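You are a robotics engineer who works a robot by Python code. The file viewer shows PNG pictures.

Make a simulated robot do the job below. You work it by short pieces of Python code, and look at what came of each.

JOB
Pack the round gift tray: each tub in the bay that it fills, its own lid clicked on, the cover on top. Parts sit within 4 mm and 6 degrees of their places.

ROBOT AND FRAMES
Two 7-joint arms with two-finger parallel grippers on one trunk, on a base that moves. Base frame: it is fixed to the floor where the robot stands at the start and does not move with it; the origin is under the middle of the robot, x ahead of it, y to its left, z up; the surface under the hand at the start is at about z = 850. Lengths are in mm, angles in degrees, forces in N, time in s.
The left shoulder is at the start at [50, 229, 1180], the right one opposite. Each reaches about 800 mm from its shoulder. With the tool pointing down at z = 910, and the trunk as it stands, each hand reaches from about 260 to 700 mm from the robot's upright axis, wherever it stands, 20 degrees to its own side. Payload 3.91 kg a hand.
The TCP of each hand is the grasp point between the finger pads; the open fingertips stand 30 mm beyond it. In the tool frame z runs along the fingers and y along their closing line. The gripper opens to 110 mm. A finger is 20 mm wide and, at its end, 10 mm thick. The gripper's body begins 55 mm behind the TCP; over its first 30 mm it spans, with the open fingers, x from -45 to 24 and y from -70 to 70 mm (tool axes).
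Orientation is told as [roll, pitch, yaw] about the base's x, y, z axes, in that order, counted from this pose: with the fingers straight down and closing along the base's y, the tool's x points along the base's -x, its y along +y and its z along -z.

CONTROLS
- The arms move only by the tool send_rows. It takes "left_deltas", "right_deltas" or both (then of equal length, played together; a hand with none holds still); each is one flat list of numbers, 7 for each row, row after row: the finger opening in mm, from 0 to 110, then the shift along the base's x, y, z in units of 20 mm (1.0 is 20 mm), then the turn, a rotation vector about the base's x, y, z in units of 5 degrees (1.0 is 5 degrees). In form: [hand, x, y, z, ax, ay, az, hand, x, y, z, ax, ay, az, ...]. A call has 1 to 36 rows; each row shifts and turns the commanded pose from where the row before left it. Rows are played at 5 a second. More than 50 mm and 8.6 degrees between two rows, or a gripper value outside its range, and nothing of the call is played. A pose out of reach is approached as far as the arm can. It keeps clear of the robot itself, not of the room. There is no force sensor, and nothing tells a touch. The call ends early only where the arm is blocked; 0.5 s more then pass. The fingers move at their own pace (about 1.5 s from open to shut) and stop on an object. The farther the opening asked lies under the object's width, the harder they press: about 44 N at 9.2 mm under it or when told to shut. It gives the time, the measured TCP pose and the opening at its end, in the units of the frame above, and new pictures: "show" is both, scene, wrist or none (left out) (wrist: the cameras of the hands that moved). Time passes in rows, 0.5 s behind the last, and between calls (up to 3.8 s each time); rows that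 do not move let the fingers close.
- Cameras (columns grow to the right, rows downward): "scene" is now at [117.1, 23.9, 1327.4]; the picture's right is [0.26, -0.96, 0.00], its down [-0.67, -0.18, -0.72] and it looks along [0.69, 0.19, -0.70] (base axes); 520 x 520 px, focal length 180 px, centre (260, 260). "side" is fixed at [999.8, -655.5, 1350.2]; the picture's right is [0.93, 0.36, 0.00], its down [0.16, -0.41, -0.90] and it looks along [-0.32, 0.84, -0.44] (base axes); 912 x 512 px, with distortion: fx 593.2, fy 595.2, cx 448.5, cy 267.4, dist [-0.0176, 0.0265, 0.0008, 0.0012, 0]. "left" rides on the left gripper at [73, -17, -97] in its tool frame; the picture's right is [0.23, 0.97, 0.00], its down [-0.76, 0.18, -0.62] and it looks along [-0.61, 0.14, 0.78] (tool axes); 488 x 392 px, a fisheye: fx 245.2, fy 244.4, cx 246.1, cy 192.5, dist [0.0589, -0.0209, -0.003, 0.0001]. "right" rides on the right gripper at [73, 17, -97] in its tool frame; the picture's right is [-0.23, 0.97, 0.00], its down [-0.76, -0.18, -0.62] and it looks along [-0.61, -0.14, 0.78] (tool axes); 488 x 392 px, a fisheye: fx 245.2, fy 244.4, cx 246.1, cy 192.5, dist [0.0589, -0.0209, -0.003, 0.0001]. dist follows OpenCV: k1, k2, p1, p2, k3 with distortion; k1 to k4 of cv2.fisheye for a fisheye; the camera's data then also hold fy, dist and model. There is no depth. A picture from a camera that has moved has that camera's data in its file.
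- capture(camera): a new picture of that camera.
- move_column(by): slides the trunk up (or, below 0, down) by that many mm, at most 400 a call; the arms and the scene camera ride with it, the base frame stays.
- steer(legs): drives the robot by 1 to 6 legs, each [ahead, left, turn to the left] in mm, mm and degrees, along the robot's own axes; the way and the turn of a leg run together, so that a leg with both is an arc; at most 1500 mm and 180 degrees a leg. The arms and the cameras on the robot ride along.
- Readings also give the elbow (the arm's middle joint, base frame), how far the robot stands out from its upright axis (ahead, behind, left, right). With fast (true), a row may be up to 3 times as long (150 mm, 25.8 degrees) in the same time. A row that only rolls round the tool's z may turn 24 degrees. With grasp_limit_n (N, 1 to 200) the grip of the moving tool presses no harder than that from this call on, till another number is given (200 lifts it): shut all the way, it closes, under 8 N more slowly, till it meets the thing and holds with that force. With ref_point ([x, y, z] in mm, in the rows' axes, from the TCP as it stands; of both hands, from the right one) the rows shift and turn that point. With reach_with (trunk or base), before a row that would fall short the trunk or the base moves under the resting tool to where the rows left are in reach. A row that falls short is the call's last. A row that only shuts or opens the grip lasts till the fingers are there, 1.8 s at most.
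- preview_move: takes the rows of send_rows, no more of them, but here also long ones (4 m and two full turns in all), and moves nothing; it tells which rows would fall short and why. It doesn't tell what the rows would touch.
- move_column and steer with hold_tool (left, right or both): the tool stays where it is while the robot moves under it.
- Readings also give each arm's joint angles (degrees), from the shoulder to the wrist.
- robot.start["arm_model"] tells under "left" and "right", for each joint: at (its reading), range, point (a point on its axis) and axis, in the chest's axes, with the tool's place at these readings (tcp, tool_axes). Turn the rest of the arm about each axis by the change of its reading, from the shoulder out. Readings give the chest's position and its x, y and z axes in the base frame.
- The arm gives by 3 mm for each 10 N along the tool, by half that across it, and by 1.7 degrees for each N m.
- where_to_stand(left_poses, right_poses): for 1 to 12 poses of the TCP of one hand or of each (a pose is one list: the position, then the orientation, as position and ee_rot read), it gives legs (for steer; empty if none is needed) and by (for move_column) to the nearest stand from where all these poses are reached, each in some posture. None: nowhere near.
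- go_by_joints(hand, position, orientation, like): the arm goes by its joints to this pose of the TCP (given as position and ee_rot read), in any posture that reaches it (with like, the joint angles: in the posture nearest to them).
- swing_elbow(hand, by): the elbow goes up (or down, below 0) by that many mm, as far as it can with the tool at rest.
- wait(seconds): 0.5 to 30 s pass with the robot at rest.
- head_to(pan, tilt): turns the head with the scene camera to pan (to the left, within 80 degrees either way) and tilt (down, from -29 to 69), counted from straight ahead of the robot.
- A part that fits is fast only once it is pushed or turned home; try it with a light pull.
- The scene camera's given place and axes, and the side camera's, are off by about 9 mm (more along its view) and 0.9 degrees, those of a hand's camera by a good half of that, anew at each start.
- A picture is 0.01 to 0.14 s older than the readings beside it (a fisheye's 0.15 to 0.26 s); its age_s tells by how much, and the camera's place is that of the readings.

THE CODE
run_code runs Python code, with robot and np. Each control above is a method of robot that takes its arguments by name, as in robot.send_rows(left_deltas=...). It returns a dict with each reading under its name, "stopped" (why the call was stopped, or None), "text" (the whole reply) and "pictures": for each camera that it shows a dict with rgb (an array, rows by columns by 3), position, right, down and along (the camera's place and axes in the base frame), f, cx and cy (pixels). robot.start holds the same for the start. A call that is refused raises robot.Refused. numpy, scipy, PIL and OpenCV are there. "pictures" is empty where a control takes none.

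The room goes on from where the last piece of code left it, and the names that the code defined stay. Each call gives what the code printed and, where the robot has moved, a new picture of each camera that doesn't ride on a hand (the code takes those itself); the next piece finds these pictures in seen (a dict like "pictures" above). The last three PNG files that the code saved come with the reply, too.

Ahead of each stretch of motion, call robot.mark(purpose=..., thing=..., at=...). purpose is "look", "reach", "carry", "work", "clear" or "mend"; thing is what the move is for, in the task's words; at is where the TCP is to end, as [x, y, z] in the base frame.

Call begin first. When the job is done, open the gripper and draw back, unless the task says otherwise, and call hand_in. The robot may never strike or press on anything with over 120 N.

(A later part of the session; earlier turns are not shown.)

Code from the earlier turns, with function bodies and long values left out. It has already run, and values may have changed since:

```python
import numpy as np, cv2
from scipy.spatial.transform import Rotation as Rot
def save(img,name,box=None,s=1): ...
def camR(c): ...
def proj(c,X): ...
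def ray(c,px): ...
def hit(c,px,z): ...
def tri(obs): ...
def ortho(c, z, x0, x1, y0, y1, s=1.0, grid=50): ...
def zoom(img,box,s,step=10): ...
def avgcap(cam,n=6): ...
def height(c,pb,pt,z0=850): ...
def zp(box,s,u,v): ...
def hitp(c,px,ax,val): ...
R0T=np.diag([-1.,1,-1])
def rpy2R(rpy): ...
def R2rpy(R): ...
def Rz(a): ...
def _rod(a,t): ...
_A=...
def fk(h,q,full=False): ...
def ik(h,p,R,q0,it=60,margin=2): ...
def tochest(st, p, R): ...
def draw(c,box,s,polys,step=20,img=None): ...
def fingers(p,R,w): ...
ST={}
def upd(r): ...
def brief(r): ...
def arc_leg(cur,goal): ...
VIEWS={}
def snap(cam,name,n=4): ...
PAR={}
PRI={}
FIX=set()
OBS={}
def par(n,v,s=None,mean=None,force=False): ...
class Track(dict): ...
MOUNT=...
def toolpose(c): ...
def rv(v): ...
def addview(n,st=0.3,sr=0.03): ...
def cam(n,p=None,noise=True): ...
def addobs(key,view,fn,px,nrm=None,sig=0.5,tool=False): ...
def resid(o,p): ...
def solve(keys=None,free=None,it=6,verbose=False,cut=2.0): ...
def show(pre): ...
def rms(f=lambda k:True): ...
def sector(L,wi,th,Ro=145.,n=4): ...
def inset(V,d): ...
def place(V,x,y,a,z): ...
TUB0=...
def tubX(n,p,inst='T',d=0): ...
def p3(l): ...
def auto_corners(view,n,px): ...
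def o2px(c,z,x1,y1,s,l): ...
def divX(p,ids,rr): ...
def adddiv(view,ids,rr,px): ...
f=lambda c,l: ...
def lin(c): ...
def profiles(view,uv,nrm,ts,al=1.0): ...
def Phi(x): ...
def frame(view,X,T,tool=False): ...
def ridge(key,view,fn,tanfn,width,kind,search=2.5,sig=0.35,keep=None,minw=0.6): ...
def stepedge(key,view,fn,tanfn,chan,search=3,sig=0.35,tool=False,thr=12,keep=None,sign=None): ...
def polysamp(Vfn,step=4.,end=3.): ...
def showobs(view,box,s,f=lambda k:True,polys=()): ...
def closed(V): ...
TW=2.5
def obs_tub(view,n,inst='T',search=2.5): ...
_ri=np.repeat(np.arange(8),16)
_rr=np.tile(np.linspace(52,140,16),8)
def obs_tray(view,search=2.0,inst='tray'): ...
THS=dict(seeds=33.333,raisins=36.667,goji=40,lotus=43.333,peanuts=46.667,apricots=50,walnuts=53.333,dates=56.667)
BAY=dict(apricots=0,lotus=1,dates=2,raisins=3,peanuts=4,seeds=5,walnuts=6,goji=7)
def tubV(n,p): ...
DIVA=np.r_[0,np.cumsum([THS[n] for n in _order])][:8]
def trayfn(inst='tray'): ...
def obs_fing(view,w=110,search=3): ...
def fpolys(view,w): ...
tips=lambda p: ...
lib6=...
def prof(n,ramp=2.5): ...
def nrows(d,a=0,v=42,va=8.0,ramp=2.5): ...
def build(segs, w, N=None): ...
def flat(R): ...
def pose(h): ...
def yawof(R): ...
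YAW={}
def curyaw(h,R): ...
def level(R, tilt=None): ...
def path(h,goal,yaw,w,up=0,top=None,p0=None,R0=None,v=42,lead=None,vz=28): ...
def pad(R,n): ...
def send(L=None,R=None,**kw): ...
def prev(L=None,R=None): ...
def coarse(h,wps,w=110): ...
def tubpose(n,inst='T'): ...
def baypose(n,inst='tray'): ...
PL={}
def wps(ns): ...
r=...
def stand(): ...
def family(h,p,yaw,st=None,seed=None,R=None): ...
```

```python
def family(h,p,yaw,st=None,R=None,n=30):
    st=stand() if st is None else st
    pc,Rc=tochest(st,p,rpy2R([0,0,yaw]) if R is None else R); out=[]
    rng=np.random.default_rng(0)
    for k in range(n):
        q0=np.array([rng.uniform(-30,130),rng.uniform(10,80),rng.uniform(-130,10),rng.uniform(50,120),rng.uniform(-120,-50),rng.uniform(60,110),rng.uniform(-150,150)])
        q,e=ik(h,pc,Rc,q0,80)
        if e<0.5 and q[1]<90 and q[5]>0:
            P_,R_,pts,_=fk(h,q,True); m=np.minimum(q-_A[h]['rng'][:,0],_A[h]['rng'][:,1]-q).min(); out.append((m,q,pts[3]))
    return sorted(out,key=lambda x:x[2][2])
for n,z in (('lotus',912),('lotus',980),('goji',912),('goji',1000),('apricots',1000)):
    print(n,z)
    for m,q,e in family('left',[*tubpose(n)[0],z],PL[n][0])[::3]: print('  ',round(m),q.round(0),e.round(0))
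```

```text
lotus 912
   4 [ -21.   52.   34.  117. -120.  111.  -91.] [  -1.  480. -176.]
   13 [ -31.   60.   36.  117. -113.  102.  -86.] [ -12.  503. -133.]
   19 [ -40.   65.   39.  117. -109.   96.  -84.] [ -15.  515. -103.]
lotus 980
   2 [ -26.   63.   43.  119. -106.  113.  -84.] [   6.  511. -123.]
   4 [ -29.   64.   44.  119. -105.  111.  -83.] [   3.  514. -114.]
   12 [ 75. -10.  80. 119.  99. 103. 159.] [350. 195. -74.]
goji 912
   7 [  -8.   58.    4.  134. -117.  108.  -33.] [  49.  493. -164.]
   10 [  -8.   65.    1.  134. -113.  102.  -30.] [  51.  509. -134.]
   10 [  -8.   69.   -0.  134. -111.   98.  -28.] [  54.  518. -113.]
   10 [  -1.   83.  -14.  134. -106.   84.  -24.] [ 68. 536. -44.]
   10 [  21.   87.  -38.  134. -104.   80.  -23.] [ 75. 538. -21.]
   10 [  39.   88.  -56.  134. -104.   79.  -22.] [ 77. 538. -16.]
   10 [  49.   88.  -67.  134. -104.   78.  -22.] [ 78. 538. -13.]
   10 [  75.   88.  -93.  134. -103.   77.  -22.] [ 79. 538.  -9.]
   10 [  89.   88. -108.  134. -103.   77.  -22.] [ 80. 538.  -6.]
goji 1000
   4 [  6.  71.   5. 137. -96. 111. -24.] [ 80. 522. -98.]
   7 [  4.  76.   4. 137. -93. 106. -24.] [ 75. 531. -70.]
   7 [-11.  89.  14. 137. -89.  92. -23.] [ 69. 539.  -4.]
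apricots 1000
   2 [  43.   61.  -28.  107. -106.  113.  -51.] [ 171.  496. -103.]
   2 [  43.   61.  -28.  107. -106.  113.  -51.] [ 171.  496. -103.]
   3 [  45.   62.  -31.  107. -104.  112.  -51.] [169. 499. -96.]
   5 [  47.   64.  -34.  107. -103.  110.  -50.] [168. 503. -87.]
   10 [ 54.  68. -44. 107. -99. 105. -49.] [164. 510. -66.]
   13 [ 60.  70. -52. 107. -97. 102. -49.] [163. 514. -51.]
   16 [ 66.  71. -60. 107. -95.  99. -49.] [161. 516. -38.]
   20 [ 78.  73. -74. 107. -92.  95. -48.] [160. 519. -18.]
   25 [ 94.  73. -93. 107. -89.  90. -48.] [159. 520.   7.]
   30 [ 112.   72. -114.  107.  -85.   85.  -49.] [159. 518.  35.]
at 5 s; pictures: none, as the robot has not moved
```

```python
def sim(h,st,q0,wp,verbose=False):
    q=np.array(q0,float); p0,y0=None,None; worst=(99,None); out=[]
    for lab,p,y in wp:
        p=np.array(p,float); n=1 if p0 is None else int(max(np.linalg.norm(p-p0)/15,abs(y-y0)/5))+1; mm=99; ee=0
        for t in np.linspace(0,1,n+1)[1:]:
            pp=p if p0 is None else p0+(p-p0)*t; yy=y if p0 is None else y0+(y-y0)*t
            q,e=ik(h,*tochest(st,pp,rpy2R([0,0,yy])),q,40); ee=max(ee,e); mm=min(mm,np.minimum(q-_A[h]['rng'][:,0],_A[h]['rng'][:,1]-q).min())
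        out.append((lab,q.copy(),mm,ee)); p0,y0=p,y
        if verbose: print(f'  {lab:16s}',q.round(0),'margin',round(mm),'err',round(ee,1),'elb',fk(h,q,True)[2][3].round(0))
    return out
def seq(ns):
    o=[]
    for n in ns:
        t=tubpose(n)[0]; b=baypose(n)[0]; y0,y1=PL[n]
        o+=[(n+' hover',[*t,965],y0),(n+' grip',[*t,911],y0),(n+' up',[*t,980],y0),(n+' over bay',[*b,975],y1),(n+' put',[*b,918],y1),(n+' off',[*b,965],y1)]
    return o
for z in (1180,1250):
    st=(*stand()[:3],z); print(z)
    o=sim('left',st,[-35,62,38,117,-110,100,-85],seq(['lotus','goji','apricots','seeds','dates','raisins']))
    for lab,q,m,e in o:
        if 'grip' in lab or 'over' in lab or m<6: print(f'  {lab:16s}',q.round(0),round(m),round(e,1))
```

```text
1180
  lotus hover      [ -33.   65.   44.  119. -105.  107.  -83.] 8 0.0
  lotus grip       [ -35.   62.   37.  117. -111.   99.  -85.] 10 0.0
  lotus up         [ -33.   66.   46.  119. -103.  109.  -83.] 6 0.0
  lotus over bay   [ -64.  145.   58.  112.  -76.   59. -111.] 2 47.2
  lotus put        [ -64.  145.   49.  115.  -81.   48. -110.] 2 66.9
  lotus off        [ -64.  145.   56.  113.  -77.   57. -111.] 2 62.2
  goji hover       [-38.  90.  32. 136. -94.  86. -23.] 2 40.7
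  goji grip        [ -45.   94.   25.  134. -102.   74.  -21.] 8 0.0
  goji over bay    [-64. 145.  59. 107. -75.  46. -27.] 2 144.8
  goji put         [-64. 145.  51. 107. -71.  38. -34.] 2 163.9
  goji off         [-64. 145.  57. 106. -72.  44. -31.] 2 159.8
  apricots hover   [-52. 115.  38. 107. -80.  70. -49.] 2 136.5
  apricots grip    [-60. 117.  36. 105. -83.  62. -48.] 6 0.0
  apricots over bay [-64. 145.  57. 106. -74.  53.  16.] 2 90.5
  apricots put     [-64. 145.  49. 108. -77.  44.  17.] 2 109.4
  apricots off     [-64. 145.  56. 106. -75.  51.  16.] 2 105.0
  seeds hover      [-58. 130.  47. 127. -83.  65.   6.] 2 82.8
  seeds grip       [-64. 134.  42. 125. -91.  57.  10.] 2 0.0
  seeds up         [-54. 130.  46. 127. -80.  65.   5.] 4 0.0
  seeds over bay   [-64. 145.  63. 117. -72.  41.  70.] 2 182.3
  seeds put        [-64. 145.  56. 119. -75.  36.  70.] 2 200.1
  seeds off        [-64. 145.  61. 118. -73.  40.  70.] 2 196.0
  dates hover      [-64. 145.  38.  75. -57.  62. -58.] 2 175.3
  dates grip       [-64. 145.  30.  81. -56.  50. -57.] 2 27.6
  dates up         [-64. 145.  40.  73. -57.  66. -58.] 2 21.7
  dates over bay   [-64. 145.  61. 124. -80.  58. 133.] 2 53.9
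  dates put        [-64. 145.  51. 126. -86.  48. 133.] 2 73.6
  dates off        [-64. 145.  59. 125. -81.  56. 133.] 2 68.9
  raisins hover    [-64. 138.  21.  55. -41.  65. -32.] 2 47.9
  raisins grip     [-64. 145.   3.  61. -22.  50. -39.] 2 14.8
  raisins up       [-60. 145.   5.  55. -24.  63. -38.] 2 9.0
  raisins over bay [-64. 145.  64. 129. -81.  51.   5.] 2 103.7
  raisins put      [-64. 145.  55. 130. -87.  43.   5.] 2 122.6
  raisins off      [-64. 145.  62. 129. -82.  50.   5.] 2 118.2
1250
  lotus hover      [ -35.   62.   35.  116. -112.   96.  -85.] 19 0.0
  lotus grip       [ -34.   61.   25.  112. -117.   88.  -86.] 21 0.0
  lotus over bay   [  50.   21.  -55.  100. -126.  111. -119.] 3 0.0
  lotus off        [  50.   21.  -56.   99. -126.  109. -119.] 6 0.0
  goji hover       [ -10.   62.    1.  133. -117.  102.  -32.] 2 0.0
  goji grip        [ -13.   59.   -5.  128. -126.   95.  -35.] 12 0.0
  goji over bay    [  63.   -2.  -57.   60. -131.  101.  -42.] 2 0.0
  apricots hover   [  33.   62.  -35.  104. -112.   97.  -53.] 8 0.0
  apricots grip    [  29.   60.  -38.  100. -117.   90.  -55.] 20 0.0
  apricots over bay [  54.    9.  -50.   79. -134.  109.    3.] 4 0.0
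  seeds hover      [  31.   45.  -40.  124. -122.  110.   -6.] 2 0.0
  seeds grip       [  26.   45.  -44.  119. -129.  102.   -9.] 7 0.0
  seeds up         [  33.   45.  -39.  125. -120.  112.   -5.] 3 0.0
  seeds over bay   [  55.  -11.  -60.   71. -137.  108.   64.] 2 0.0
  dates hover      [  62.   39.  -58.   69. -115.   94.  -56.] 8 0.0
  dates grip       [  58.   36.  -59.   64. -117.   88.  -58.] 22 0.0
  dates over bay   [  48.   20.  -61.  112. -124.  113.  126.] 2 0.0
  dates put        [  44.   21.  -65.  108. -130.  105.  122.] 4 0.0
  dates off        [  47.   20.  -62.  112. -126.  112.  125.] 3 0.0
  raisins hover    [  63.   50.  -56.   52. -111.   89.  -25.] 4 0.0
  raisins grip     [  60.   47.  -57.   45. -111.   83.  -27.] 27 0.0
  raisins over bay [  59.   11.  -76.  107. -118.  105.    5.] 10 0.0
at 5 s; pictures: none, as the robot has not moved
```

```python
t,a=tubpose('lotus')
robot.mark(purpose='reach',thing='lotus tub',at=[float(t[0]),float(t[1]),911])
r=upd(robot.move_column(by=70)); brief(r)
r=upd(robot.go_by_joints(hand='left',position=[float(t[0]),float(t[1]),990],orientation=[0,0,float(PL['lotus'][0])],like=[-30,60,35,117,-112,100,-85])); brief(r)
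YAW['left']=PL['lotus'][0]; YAW['right']=-10
def look(h,name):
    c=snap(h,name,3); addview(name); t,R=toolpose(c); print(name,'tcp',t.round(1),R2rpy(R).round(2)); return c
look('left','L2'); look('right','R2')
save(draw(cam('L2'),(0,0,488,300),3,[(closed(tubX(n,PAR)),(0,255,0)) for n in TUB0]),'a.png')
```

```text
t 6.0 stopped None base [159.0, 442.2, -9.8] chest [158.2, 444.9, 1250.8]
  left [518.3, 656.2, 1221.8] [-0.1, 0.2, -9.6] w 110.0 q [-16.1, 120.9, 39.6, 125.5, -54.3, 88.1, -130.1] elb [352.5, 904.6, 1408.1]
  right [559.4, 331.7, 1269.0] [0.1, 0.0, -9.7] w 109.9 q [115.3, 20.4, -84.2, 90.4, -65.5, 103.7, -105.7] elb [422.0, 78.0, 1380.3]
t 8.6 stopped None base [158.9, 442.2, -9.8] chest [159.0, 444.9, 1250.7]
  left [519.7, 871.7, 990.3] [0.1, -0.2, 76.5] w 110.0 q [-32.8, 61.8, 37.2, 117.4, -110.7, 101.5, -84.9] elb [237.8, 947.3, 1129.9]
  right [560.1, 330.3, 1269.2] [0.1, 0.0, -9.7] w 109.9 q [115.5, 20.3, -84.2, 90.3, -65.4, 103.8, -105.8] elb [422.0, 78.0, 1380.3]
L2 tcp [518.8 872.1 990. ] [ 1.000e-01 -5.000e-02  7.632e+01]
R2 tcp [ 561.1  332.4 1269.7] [-0.07 -0.07 -9.64]
at 9 s; pictures: scene, side, a.png
```

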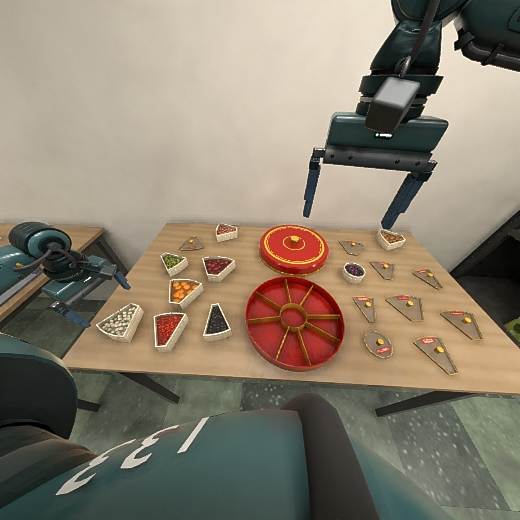

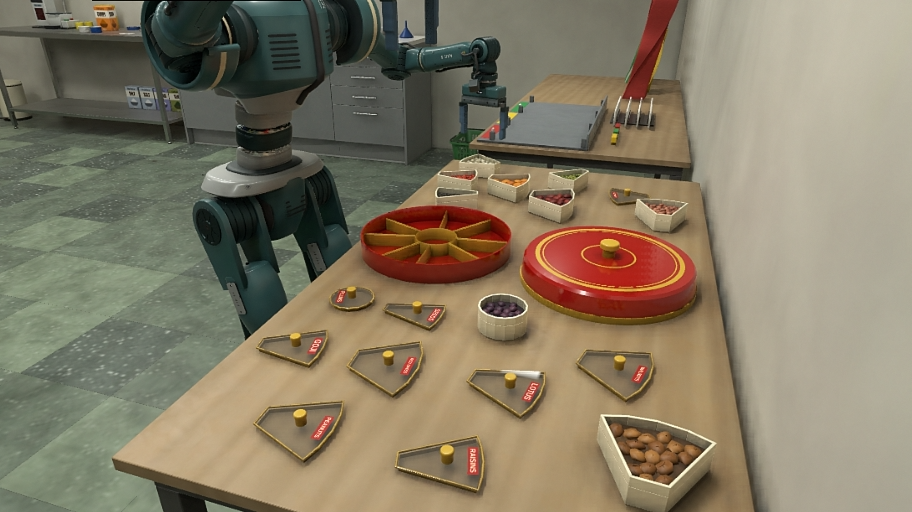

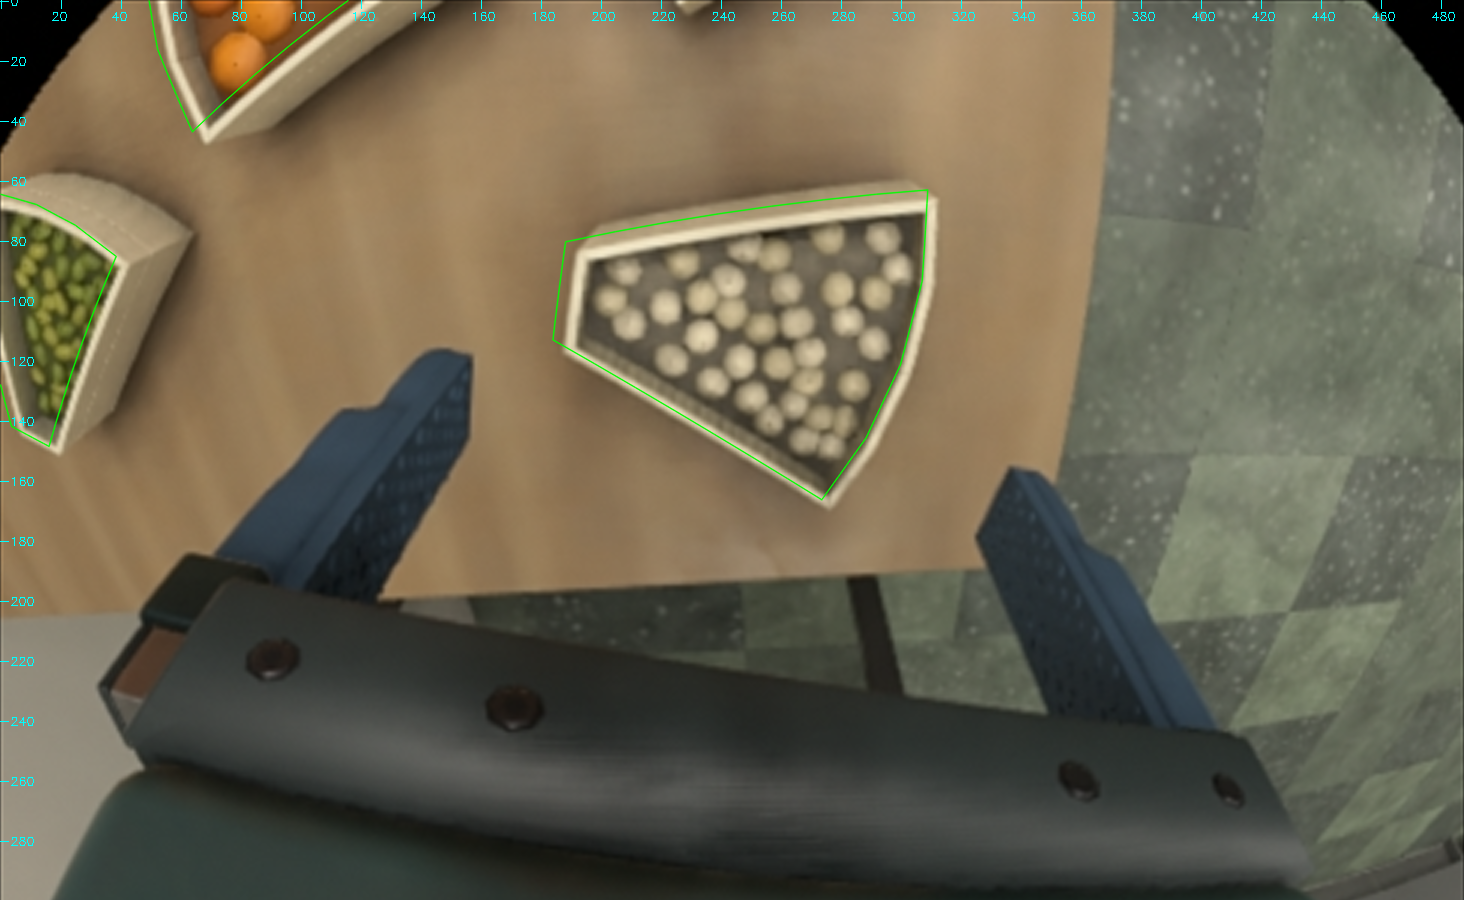

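```python
STAND=1
for n,c in VIEWS.items(): c['stand']=0 if n.endswith('0') else 1
def addstand(i,xy):
    par(f'b.{i}.x',0,3);par(f'b.{i}.y',0,3);par(f'b.{i}.a',0,0.3); STXY[i]=np.array([*xy,0.])
STXY={}; addstand(0,(0,0)); addstand(1,(159,443)); FIX|={'b.1.x','b.1.y','b.1.a'}
def s2w(i,p,pos,R=None):
    B=Rz(p[f'b.{i}.a']) if False else rv([0,0,p[f'b.{i}.a']]); q=B@(pos-STXY[i])+STXY[i]+[p[f'b.{i}.x'],p[f'b.{i}.y'],0]
    return q,B
def cam(n,p=None,noise=True):
    p=PAR if p is None else p; c=VIEWS[n]; k=c['cam']
    if '_R' not in c: c['_R']=camR(c)
    R=c['_R']; d={q:c[q] for q in ('f','fy','cx','cy','dist','model','rgb') if q in c}
    pos=np.array(c['position'])+R.T@np.array([p[f'm.{k}.t{a}'] for a in 'xyz'])
    R=rv([p[f'm.{k}.r{a}'] for a in 'xyz'])@R
    s=1+p[f'm.{k}.f']/100; d['fy']=d.get('fy',d['f'])*s; d['f']=d['f']*s
    if noise and k!='side':
        pos=pos+np.array([p[f'v.{n}.t{a}'] for a in 'xyz']); R=R@rv([p[f'v.{n}.r{a}'] for a in 'xyz']).T
        pos,B=s2w(c['stand'],p,pos); R=R@B.T
    d.update(position=pos,right=R[0],down=R[1],along=R[2]); return d
def addview(n,st=0.7,sr=0.08):
    for a in 'xyz': par(f'v.{n}.t{a}',0,st); par(f'v.{n}.r{a}',0,sr)
for k in PRI:
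    if k.startswith('v.'): PRI[k]=(0,0.7 if '.t' in k else 0.08)
def look(h,name):
    c=snap(h,name,3); c['stand']=STAND; addview(name); t,R=toolpose(c); print(name,'tcp',t.round(1),R2rpy(R).round(2).tolist()); return c
print(obs_tub('L2','lotus',search=6),obs_tub('L2','raisins',search=6),obs_tub('L2','apricots',search=6)); solve(cut=10)
print(obs_tub('L2','lotus'),obs_tub('L2','raisins'),obs_tub('L2','apricots'),obs_fing('L2',110,1.5),obs_tray('R2'),[obs_tub('R2',n) for n in TUB0]); solve()
rms(lambda k:k[:2] in('L2','R2','L1'))
for q in ('m.left.','m.right.','m.side.','zt','h','tray.','F.','S.','b.','v.L','T.lotus'): show(q)
```

```text
71 36 9
72 39 22 80 147 [37, 5, 0, 77, 81, 52, 13, 20]
L1.tray:0.17/151  L1.T.seeds:0.19/64  L1.T.goji:0.09/71  L1.T.lotus:0.18/74  L1.T.apricots:0.15/78  L1.T.dates:0.24/76  L1.T.raisins:0.23/50  L1.T.walnuts:0.16/20  L1.fing:0.22/81  L2.T.lotus:0.16/72  L2.T.raisins:0.06/39  L2.T.apricots:0.13/22  L2.fing:0.13/80  R2.tray:0.28/147  R2.T.seeds:0.09/37  R2.T.goji:0.13/5  R2.T.apricots:0.07/77  R2.T.dates:0.10/81  R2.T.raisins:0.09/52  R2.T.peanuts:0.68/13  R2.T.walnuts:0.19/20
f=-0.00(0.00)  rx=-0.23(0.08)  ry=-0.37(0.07)  rz=-0.25(0.04)  tx=-1.88(0.19)  ty=6.36(0.33)  tz=-0.20(0.75)
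f=-0.00(0.00)  rx=-0.03(0.08)  ry=-0.02(0.07)  rz=-0.29(0.04)  tx=-1.77(0.18)  ty=-1.55(0.31)  tz=14.76(0.69)
f=-0.00(0.00)  rx=0.04(0.03)  ry=-0.06(0.05)  rz=0.22(0.04)  tx=2.77(1.47)  ty=2.56(1.47)  tz=0.46(2.42)
zt=850.13(1.78)
div=27.53(1.42)  knob=22.00(0.00)  lid=8.00(0.00)  tub=40.47(1.42)  wall=38.00(0.00)
a=9.14(0.06)  rhub=41.26(0.10)  rwall=146.47(0.56)  x=589.98(0.61)  y=359.85(0.50)
t=9.20(0.11)  x=9.70(0.06)  y=0.57(0.26)  z=30.00(0.40)
Ro=144.77(0.38)  g=3.11(0.13)  ri=45.32(0.33)
0.a=0.06(0.08)  0.x=1.74(1.09)  0.y=-0.18(1.16)  1.a=0.00(0.00)  1.x=0.00(0.00)  1.y=0.00(0.00)
0.rx=0.09(0.06)  0.ry=-0.05(0.07)  0.rz=0.00(0.07)  0.tx=0.14(0.64)  0.ty=0.23(0.63)  0.tz=0.32(0.56)  1.rx=0.00(0.05)  1.ry=-0.04(0.06)  1.rz=0.14(0.05)  1.tx=-0.07(0.45)  1.ty=1.48(0.48)  1.tz=-0.01(0.43)  2.rx=-0.12(0.07)  2.ry=-0.08(0.06)  2.rz=-0.11(0.06)  2.tx=0.84(0.53)  2.ty=-1.31(0.58)  2.tz=0.34(0.47)
.a=166.49(0.12)  .x=518.79(0.54)  .y=871.44(0.72)
at 9 s; pictures: none, as the robot has not moved
```

```python
def truepose(v):
    t0,RT=toolpose(VIEWS[v]); c1=cam(v,None,False); c2=cam(v)
    G=camR(c2).T@camR(c1); return c2['position']+G@(t0-c1['position']),G@RT
_wa=np.radians(np.arange(0,360,4.))
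def circ(cx,cy,r,z,a=_wa): return np.c_[cx+r*np.cos(a),cy+r*np.sin(a),np.full(len(a),z)]
_wt=np.c_[-np.sin(_wa),np.cos(_wa),0*_wa]
PAR['tray.rwall']=148.2
def obs_wall(v,search=2,inst='tray'): return ridge(f'{v}.wall',v,lambda p:circ(p[inst+'.x'],p[inst+'.y'],p['tray.rwall'],p['zt']+p['hwall']),lambda p:_wt,3,'red',search,sig=0.5)
par('tray.rout',150,2); par('hfloor',3,2)
def obs_wallbot(v,inst='tray'):
    c=cam(v); d=np.array(c['position'][:2])-[PAR[inst+'.x'],PAR[inst+'.y']]; keep=(np.c_[np.cos(_wa),np.sin(_wa)]@d)>200
    return stepedge(f'{v}.wallbot',v,lambda p:circ(p[inst+'.x'],p[inst+'.y'],p['tray.rout'],p['zt']),lambda p:_wt,(0,1,0),2.5,sig=0.5,keep=keep,thr=10)
def obs_divbot(v,inst='tray'):
    c=cam(v); a=np.radians(DIVA+PAR[inst+'.a'])[_ri]; nr=np.c_[-np.sin(a),np.cos(a)]
    off=nr@(np.array(c['position'][:2])-[PAR[inst+'.x'],PAR[inst+'.y']]); sg=np.sign(off); keep=(np.abs(off)>110)&(_rr>65)&(_rr<115)
    def fn(p):
        a=np.radians(DIVA+p[inst+'.a'])[_ri]
        return np.c_[np.c_[_rr*np.cos(a),_rr*np.sin(a)]+nr*sg[:,None]+[p[inst+'.x'],p[inst+'.y']],np.full(len(a),p['zt']+p['hfloor'])]
    return stepedge(f'{v}.divbot',v,fn,lambda p:np.c_[np.cos(a),np.sin(a),0*a],(-.5,1,0),2.5,sig=0.5,keep=keep,thr=5)
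for it in range(2):
    for v in ('L0','L1','R0','R1','R2','S0'): print(v,obs_wall(v),obs_wallbot(v),obs_divbot(v),end=';')
    solve()
print(); rms(lambda k:'wall' in k or 'bot' in k)
for q in ('m.left.','zt','h','tray.','T.lotus'): show(q)
save(showobs('S0',(350,195,520,295),8),'a.png'); save(showobs('L0',(170,130,340,240),8),'b.png'); save(showobs('R0',(370,40,488,200),6),'c.png')
```

```text
L0 44 27 42;L1 62 27 48;R0 42 27 46;R1 60 0 0;R2 63 0 0;S0 51 35 40;L0 45 27 42;L1 62 26 48;R0 42 27 46;R1 59 0 0;R2 64 0 0;S0 48 35 41;
L0.wall:0.49/45  L0.wallbot:0.19/27  L0.divbot:0.36/42  L1.wall:0.20/62  L1.wallbot:0.44/26  L1.divbot:0.38/48  R0.wall:0.33/42  R0.wallbot:0.14/27  R0.divbot:0.09/46  R1.wall:0.30/59  R2.wall:0.56/64  S0.wall:0.27/48  S0.wallbot:0.18/35  S0.divbot:1.06/41
f=-0.00(0.00)  rx=-0.20(0.07)  ry=-0.35(0.06)  rz=-0.25(0.04)  tx=-1.83(0.18)  ty=6.31(0.33)  tz=-0.24(0.75)
zt=849.50(1.18)
div=28.21(0.33)  floor=3.65(0.34)  knob=22.00(0.00)  lid=8.00(0.00)  tub=41.16(0.40)  wall=38.67(0.34)
a=9.13(0.06)  rhub=41.27(0.10)  rout=149.61(0.31)  rwall=148.47(0.26)  x=589.95(0.59)  y=360.04(0.48)
.a=166.49(0.12)  .x=518.77(0.53)  .y=871.23(0.70)
at 9 s; pictures: a.png, b.png, c.png
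```

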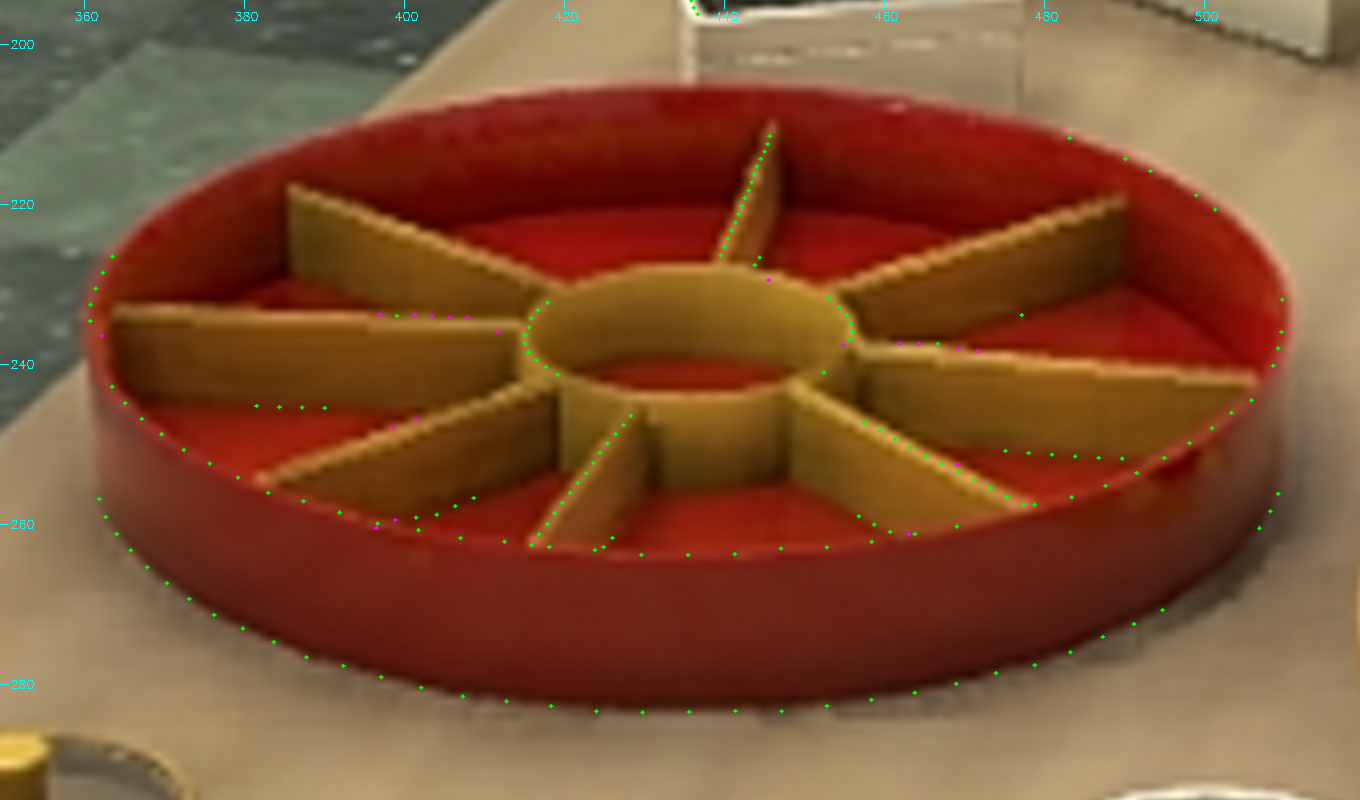

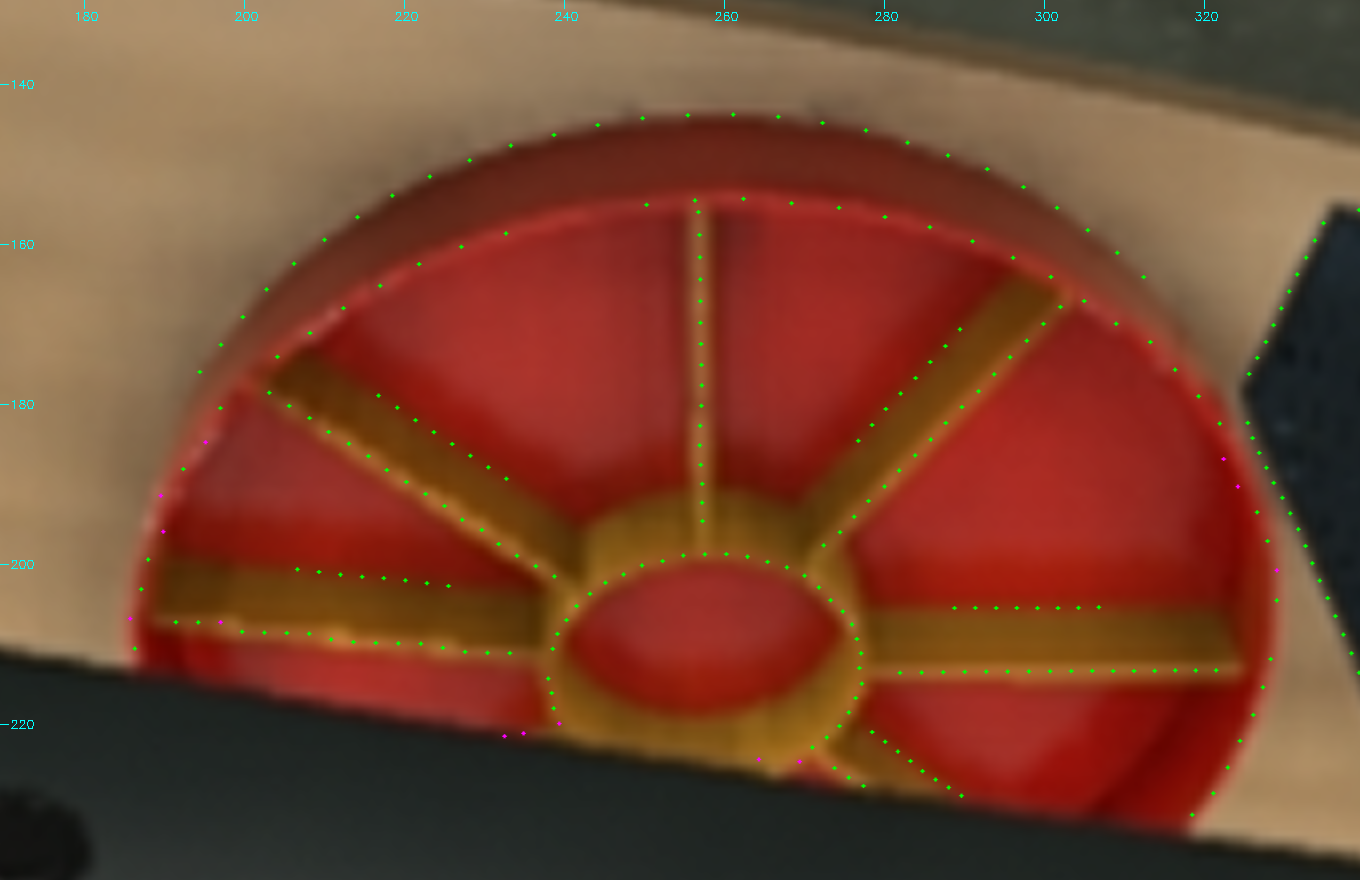

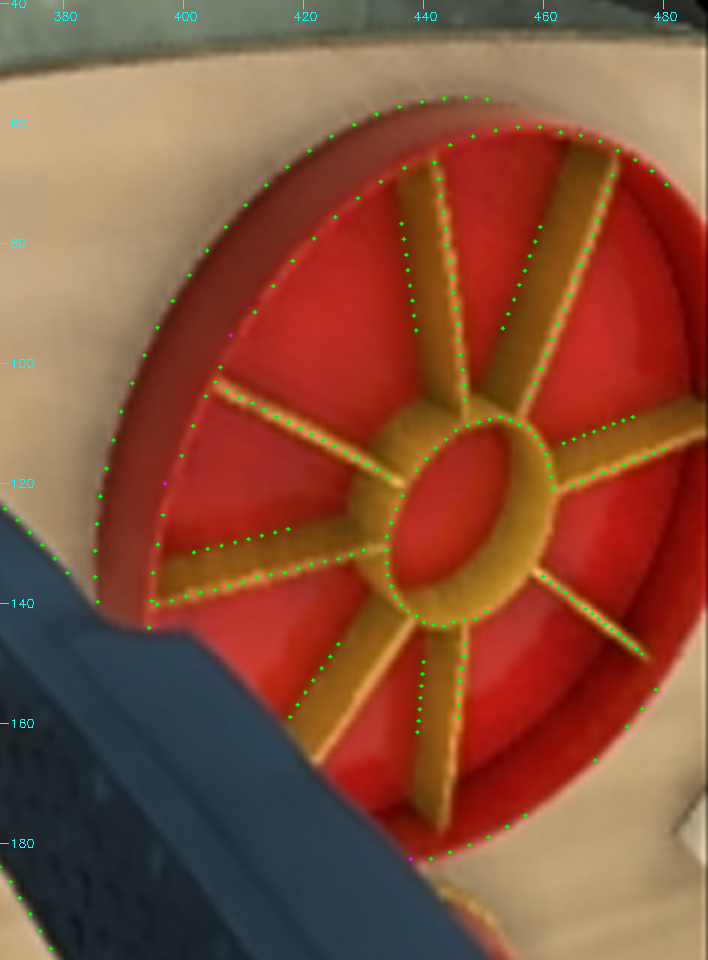

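```python
for k in ('S0.divbot',): del OBS[k]
print(prev(L=coarse('left',wps(['lotus','goji'])))['text'])
def near(a,ref,m=360): return a+m*np.round((ref-a)/m)
def tpath(h,v,goal,yaw,w,**kw):
    # path from the fitted true pose of view v
    p0,R0=truepose(v); y0=near(yawof(R0),YAW[h]); YAW[h]=y0
    R=path(h,goal,yaw,w,p0=p0,R0=y0,**kw); lv=level(R0)
    if np.linalg.norm(lv)>0.25: R[0,4:]+=lv/5
    return R
DEPTH=7.5
def gripgoal(n,h):
    t,a=tubpose(n); return np.r_[t,PAR['zt']+PAR['htub']-DEPTH+30],near(a+90,YAW[h],180)
g,y=gripgoal('lotus','left'); print(truepose('L2')[0],g,y)
Lr=tpath('left','L2',g,y,110,v=20)
Rr=path('right',[490,100,1150],-35,110)
print(len(Lr),len(Rr),prev(Lr,Rr)['text'])
```

```text
every row is in reach
[519.87475573 870.387763   990.10038386] [518.77449509 871.2303835  913.16235783] 76.48637668022889
Traceback (most recent call last):
  File "code23", line 15, in <module>
    Lr=tpath('left','L2',g,y,110,v=20)
TypeError: tpath() got multiple values for argument 'v'
at 9 s; pictures: scene, side
```

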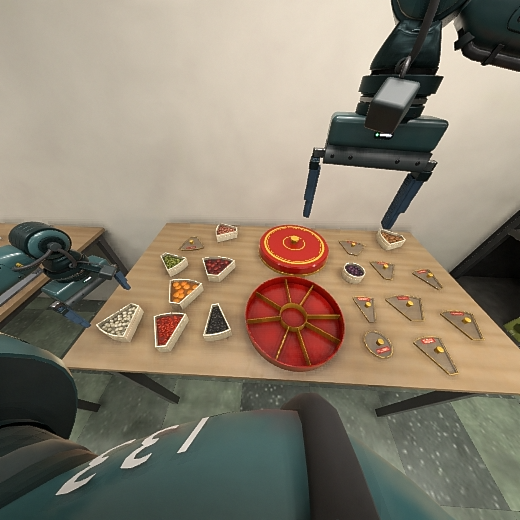

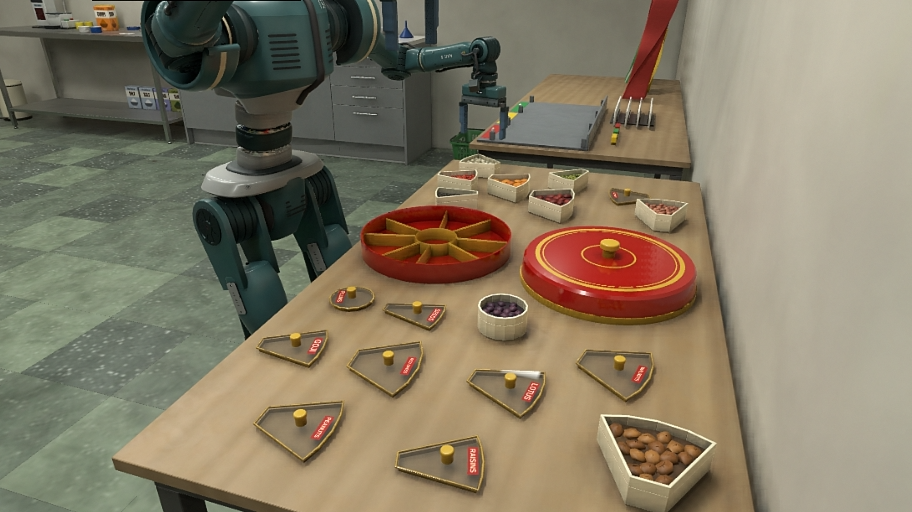

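```python
def tpath(h,view,goal,yaw,w,**kw):
    p0,R0=truepose(view); y0=near(yawof(R0),YAW[h]); YAW[h]=y0
    R=path(h,goal,yaw,w,p0=p0,R0=y0,**kw); lv=level(R0)
    if np.linalg.norm(lv)>0.25: R[0,4:]+=lv/5
    return R
Lr=tpath('left','L2',g,y,110,v=16)
Rr=path('right',[490,100,1150],-35,110)
t=prev(Lr,Rr)['text']; print(len(Lr),len(Rr),t)
assert 'every row' in t
robot.mark(purpose='reach',thing='lotus tub',at=g.tolist())
send(Lr,Rr)
look('left','L3'); look('right','R3')
print(obs_tub('L3','lotus',search=5)); solve(free=lambda n:n.startswith('v.L3'),keys=['L3.T.lotus'],cut=10)
print(obs_tub('L3','lotus'),obs_tub('L3','raisins'),obs_tub('L3','apricots'),obs_tub('L3','goji'),obs_fing('L3',110,1.5),obs_tray('R3'),obs_wall('R3')); solve()
rms(lambda k:k[:2] in('L3','R3'))
for q in ('m.left.','m.right.','zt','h','S.','v.L3','T.lotus'): show(q)
print(truepose('L3')[0],R2rpy(truepose('L3')[1]),gripgoal('lotus','left'))
save(showobs('L3',(0,0,488,300),3),'a.png'); save(VIEWS['R3']['rgb'],'b.png',None,3)
```

```text
7 9 every row is in reach
9 rows; t 10.8 stopped None base [158.9, 442.3, -9.8] chest [159.0, 445.0, 1250.2]
  left [519.3, 871.1, 912.2] [0.0, -0.1, 76.3] w 110.0 q [-32.9, 59.6, 25.2, 112.4, -117.7, 89.6, -86.6] elb [227.4, 940.6, 1113.8]
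  right [489.6, 100.3, 1149.2] [0.2, 0.3, -34.8] w 109.9 q [111.0, 66.5, -96.9, 117.4, -76.6, 97.0, -103.6] elb [252.5, -83.6, 1297.3]
L3 tcp [518.9 871.  914. ] [-0.01, -0.06, 76.35]
R3 tcp [ 489.9   99.8 1149.9] [0.21, 0.25, -34.79]
72
72 0 12 0 82 101 38
L3.T.lotus:0.25/72  L3.T.apricots:0.08/12  L3.fing:0.18/82  R3.tray:0.22/101  R3.wall:0.43/38
f=-0.00(0.00)  rx=-0.19(0.07)  ry=-0.36(0.06)  rz=-0.26(0.03)  tx=-1.86(0.16)  ty=6.36(0.32)  tz=-0.62(0.72)
f=-0.00(0.00)  rx=-0.04(0.07)  ry=-0.02(0.06)  rz=-0.29(0.04)  tx=-1.78(0.15)  ty=-1.46(0.30)  tz=14.36(0.66)
zt=850.19(1.05)
div=28.03(0.34)  floor=3.21(0.39)  knob=22.00(0.00)  lid=8.00(0.00)  tub=41.14(0.40)  wall=38.59(0.34)
Ro=144.72(0.35)  g=3.10(0.13)  ri=45.28(0.33)
.rx=-0.03(0.07)  .ry=-0.01(0.07)  .rz=0.00(0.06)  .tx=0.05(0.44)  .ty=-0.39(0.45)  .tz=-1.82(0.39)
.a=166.44(0.09)  .x=518.64(0.42)  .y=871.12(0.57)
[518.93628289 870.59277736 912.11479406] [-3.54445054e-02 -3.00635052e-02  7.63481923e+01] (array([518.64149332, 871.11808991, 913.82610919]), np.float64(76.44003935166171))
at 11 s; pictures: scene, side, a.png, b.png
```

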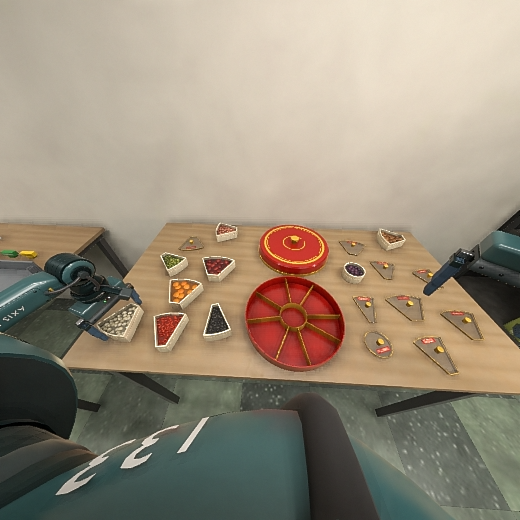

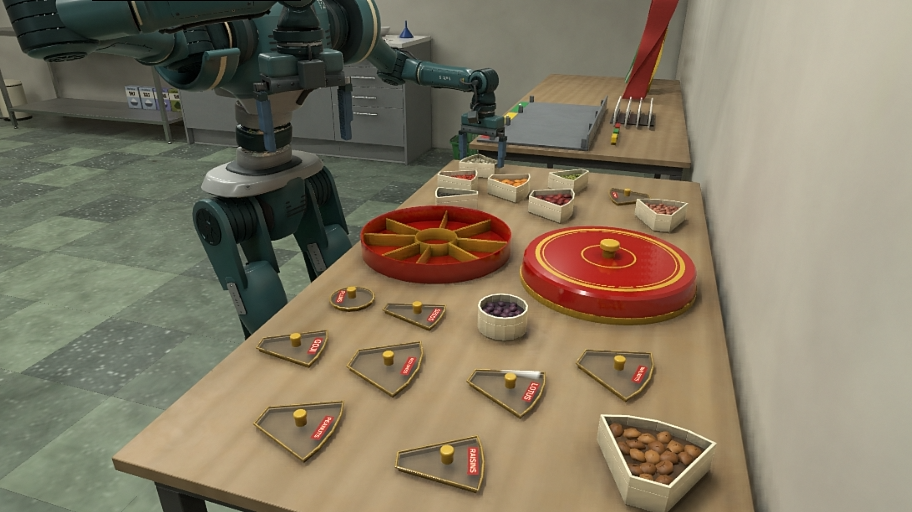

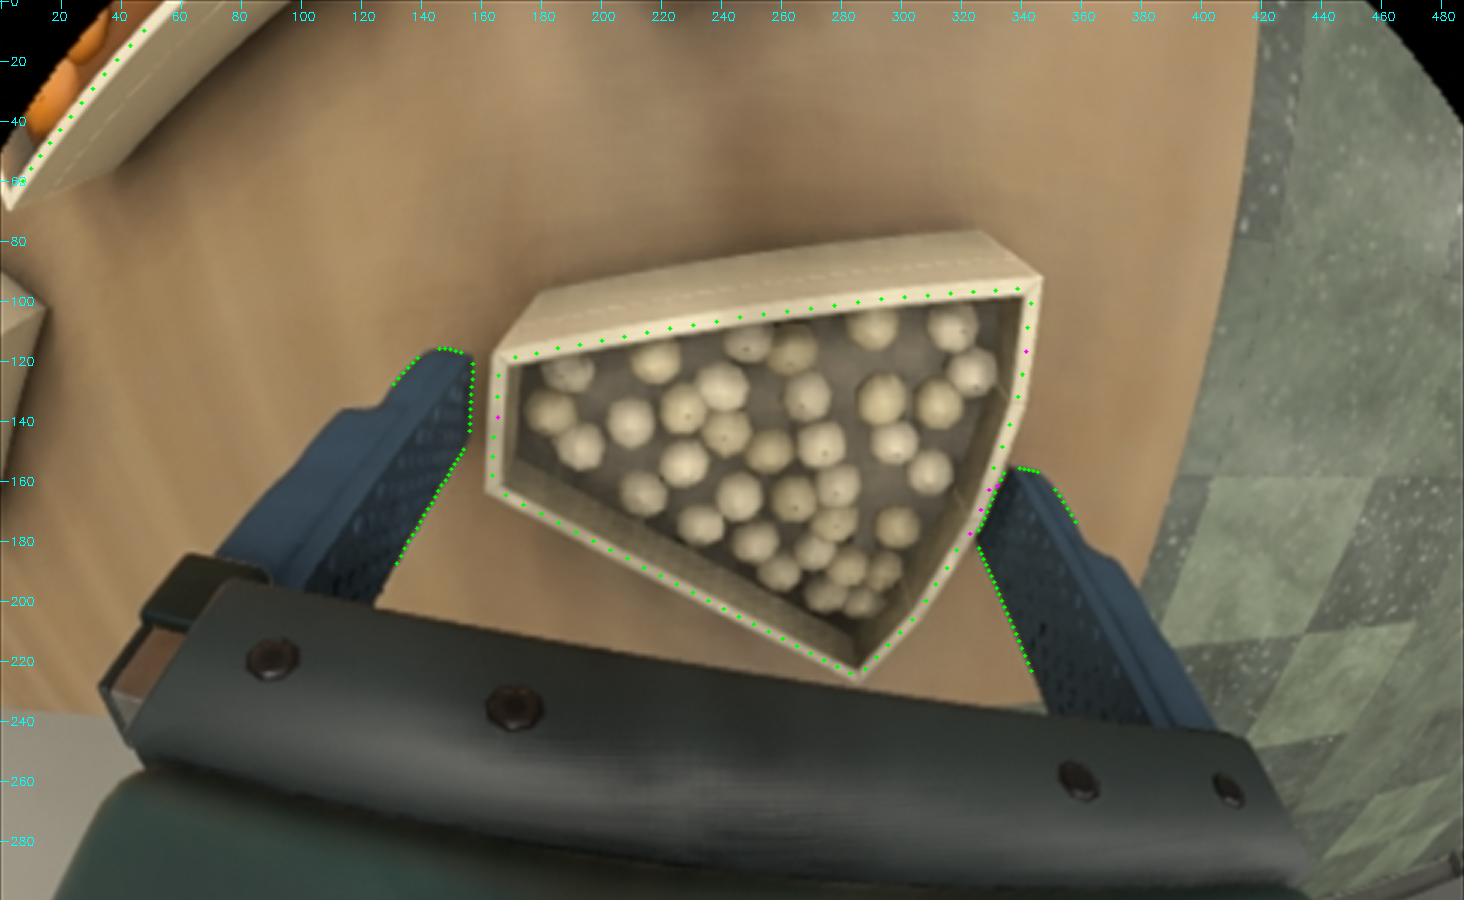

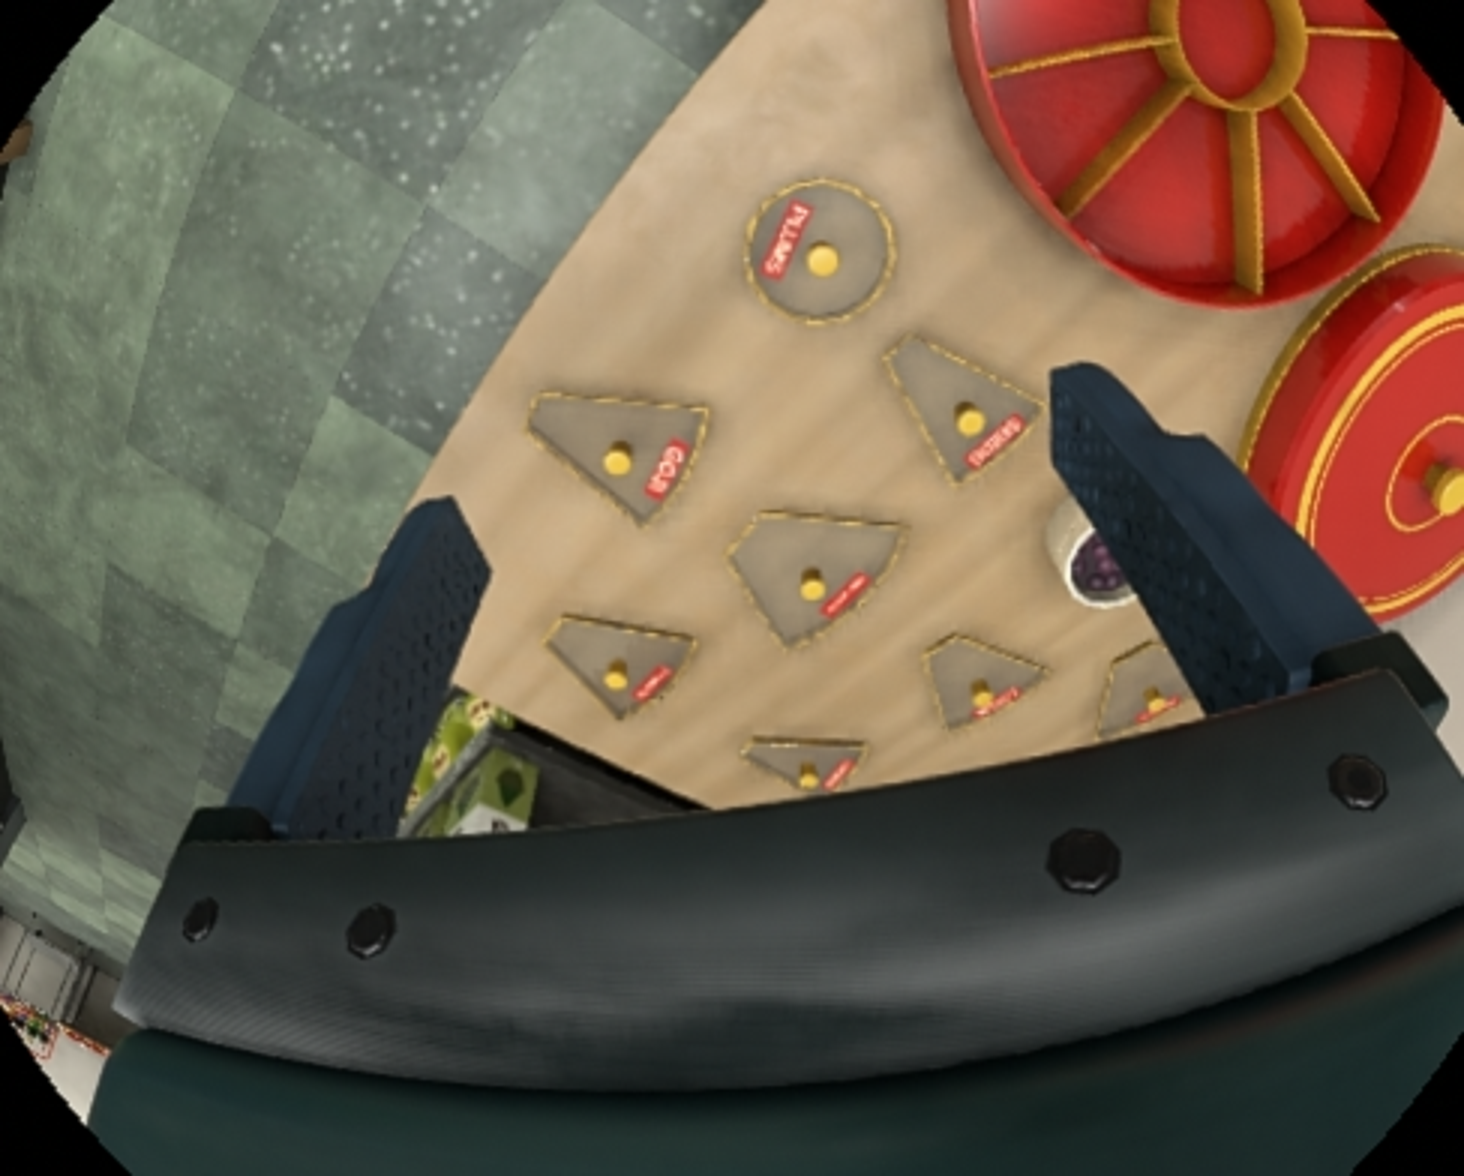

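```python
src=open('lib5.py').read()
src=src.replace("""def ridge(key,view,fn,tanfn,width,kind,search=2.5,sig=0.35,keep=None,minw=0.6):
    X=fn(PAR); T=tanfn(PAR); c,uv,nrm,ok=frame(view,X,T)""","""def ridge(key,view,fn,tanfn,width,kind,search=2.5,sig=0.35,keep=None,minw=0.6,tool=False):
    X=fn(PAR); T=tanfn(PAR)
    if tool: t_,R_=toolpose(VIEWS[view]); X=X@R_.T+t_; T=T@R_.T
    c,uv,nrm,ok=frame(view,X,T,tool)""").replace("""addobs(key,view,lambda p:fn(p)[idx],res,nrm[idx],sig)
""","""addobs(key,view,lambda p:fn(p)[idx],res,nrm[idx],sig,tool)
""")
open('lib5.py','w').write(src); exec(src)
# a held thing: its pose in an upright copy of the tool frame (x,y as the base's at yaw 0, z up)
def heldX(tag,V,p):
    R=rv([p[f'H.{tag}.rx'],p[f'H.{tag}.ry'],0])@rv([0,0,p[f'H.{tag}.a']])
    return (np.c_[V,np.zeros(len(V))]@R.T+[p[f'H.{tag}.x'],p[f'H.{tag}.y'],p[f'H.{tag}.z']])@R0T
def newheld(tag,x,y,z,a,stilt=1.5):
    for k,v,s in (('x',x,5),('y',y,5),('z',z,4),('a',a,5),('rx',0,stilt),('ry',0,stilt)): par(f'H.{tag}.{k}',v,s,force=True)
def heldfrom(tag,view,xyz,a,**kw):
    t,R=truepose(view); Ru=R@R0T; q=Ru.T@(np.array(xyz)-t); newheld(tag,*q,(a-yawof(R)+180)%360-180,**kw)
def nofinger(view,X,w):
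    # points (tool frame) whose sight line misses the fingers and the body
    t,M=MOUNT[VIEWS[view]['cam']]; ok=np.ones(len(X),bool)
    for s in np.linspace(0.3,1,50):
        Q=t+(X-t)*s; ay=np.abs(Q[:,1])
        ok&=~((np.abs(Q[:,0])<12)&(ay>w/2-0.8)&(ay<w/2+np.where(Q[:,2]>5,12,19))&(Q[:,2]<31))
        ok&=~((Q[:,0]<27)&(Q[:,2]<-53)&(ay<75))
    return ok
def obs_heldtub(view,n,search=2.5):
    fn,tf=polysamp(lambda p:heldX('T'+n,inset(tubV(n,p),TW/2),p))
    return ridge(f'{view}.H.{n}',view,fn,tf,TW,'white',search,tool=True)
def fit_heldtub(view,n):
    for s in (5,2):
        k=obs_heldtub(view,n,s); solve(keys=[f'{view}.H.{n}'],free=lambda q:q.startswith('H.'),cut=3 if s>3 else 2)
    print(k,end=' '); rms(lambda q:q==f'{view}.H.{n}'); show(f'H.T{n}.')
def grip(h,w,lim,extra=0):
    rows=np.array([[w,0,0,0,0,0,0.]]*(1+extra))
    return send(**{h[0].upper():rows},grasp_limit_n=lim)
heldfrom('Tlotus','L3',[*tubpose('lotus')[0],PAR['zt']+PAR['htub']],tubpose('lotus')[1]); show('H.Tlotus.')
grip('left',85,20)
look('left','L4'); fit_heldtub('L4','lotus')
save(showobs('L4',(100,50,400,260),4),'a.png')
```

```text
a=90.09(0.00)  rx=0.00(0.00)  ry=0.00(0.00)  x=0.43(0.00)  y=0.42(0.00)  z=-20.79(0.00)
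1 rows; t 11.8 stopped None base [158.9, 442.2, -9.8] chest [159.0, 445.0, 1250.2]
  left [519.3, 871.0, 912.2] [0.0, -0.1, 76.3] w 99.7 q [-32.9, 59.5, 25.2, 112.4, -117.7, 89.6, -86.6] elb [224.3, 937.7, 1114.5]
  right [489.6, 100.5, 1149.4] [0.1, 0.3, -34.8] w 109.9 q [111.0, 66.4, -96.9, 117.4, -76.6, 97.0, -103.6] elb [256.0, -82.7, 1298.5]
L4 tcp [518.7 871.  914.1] [-0.04, -0.07, 76.33]
70 L4.H.lotus:0.20/70
a=90.07(0.17)  rx=-0.11(0.39)  ry=0.10(0.27)  x=0.33(0.10)  y=-0.14(0.16)  z=-20.60(0.15)
at 12 s; pictures: scene, side, a.png
```

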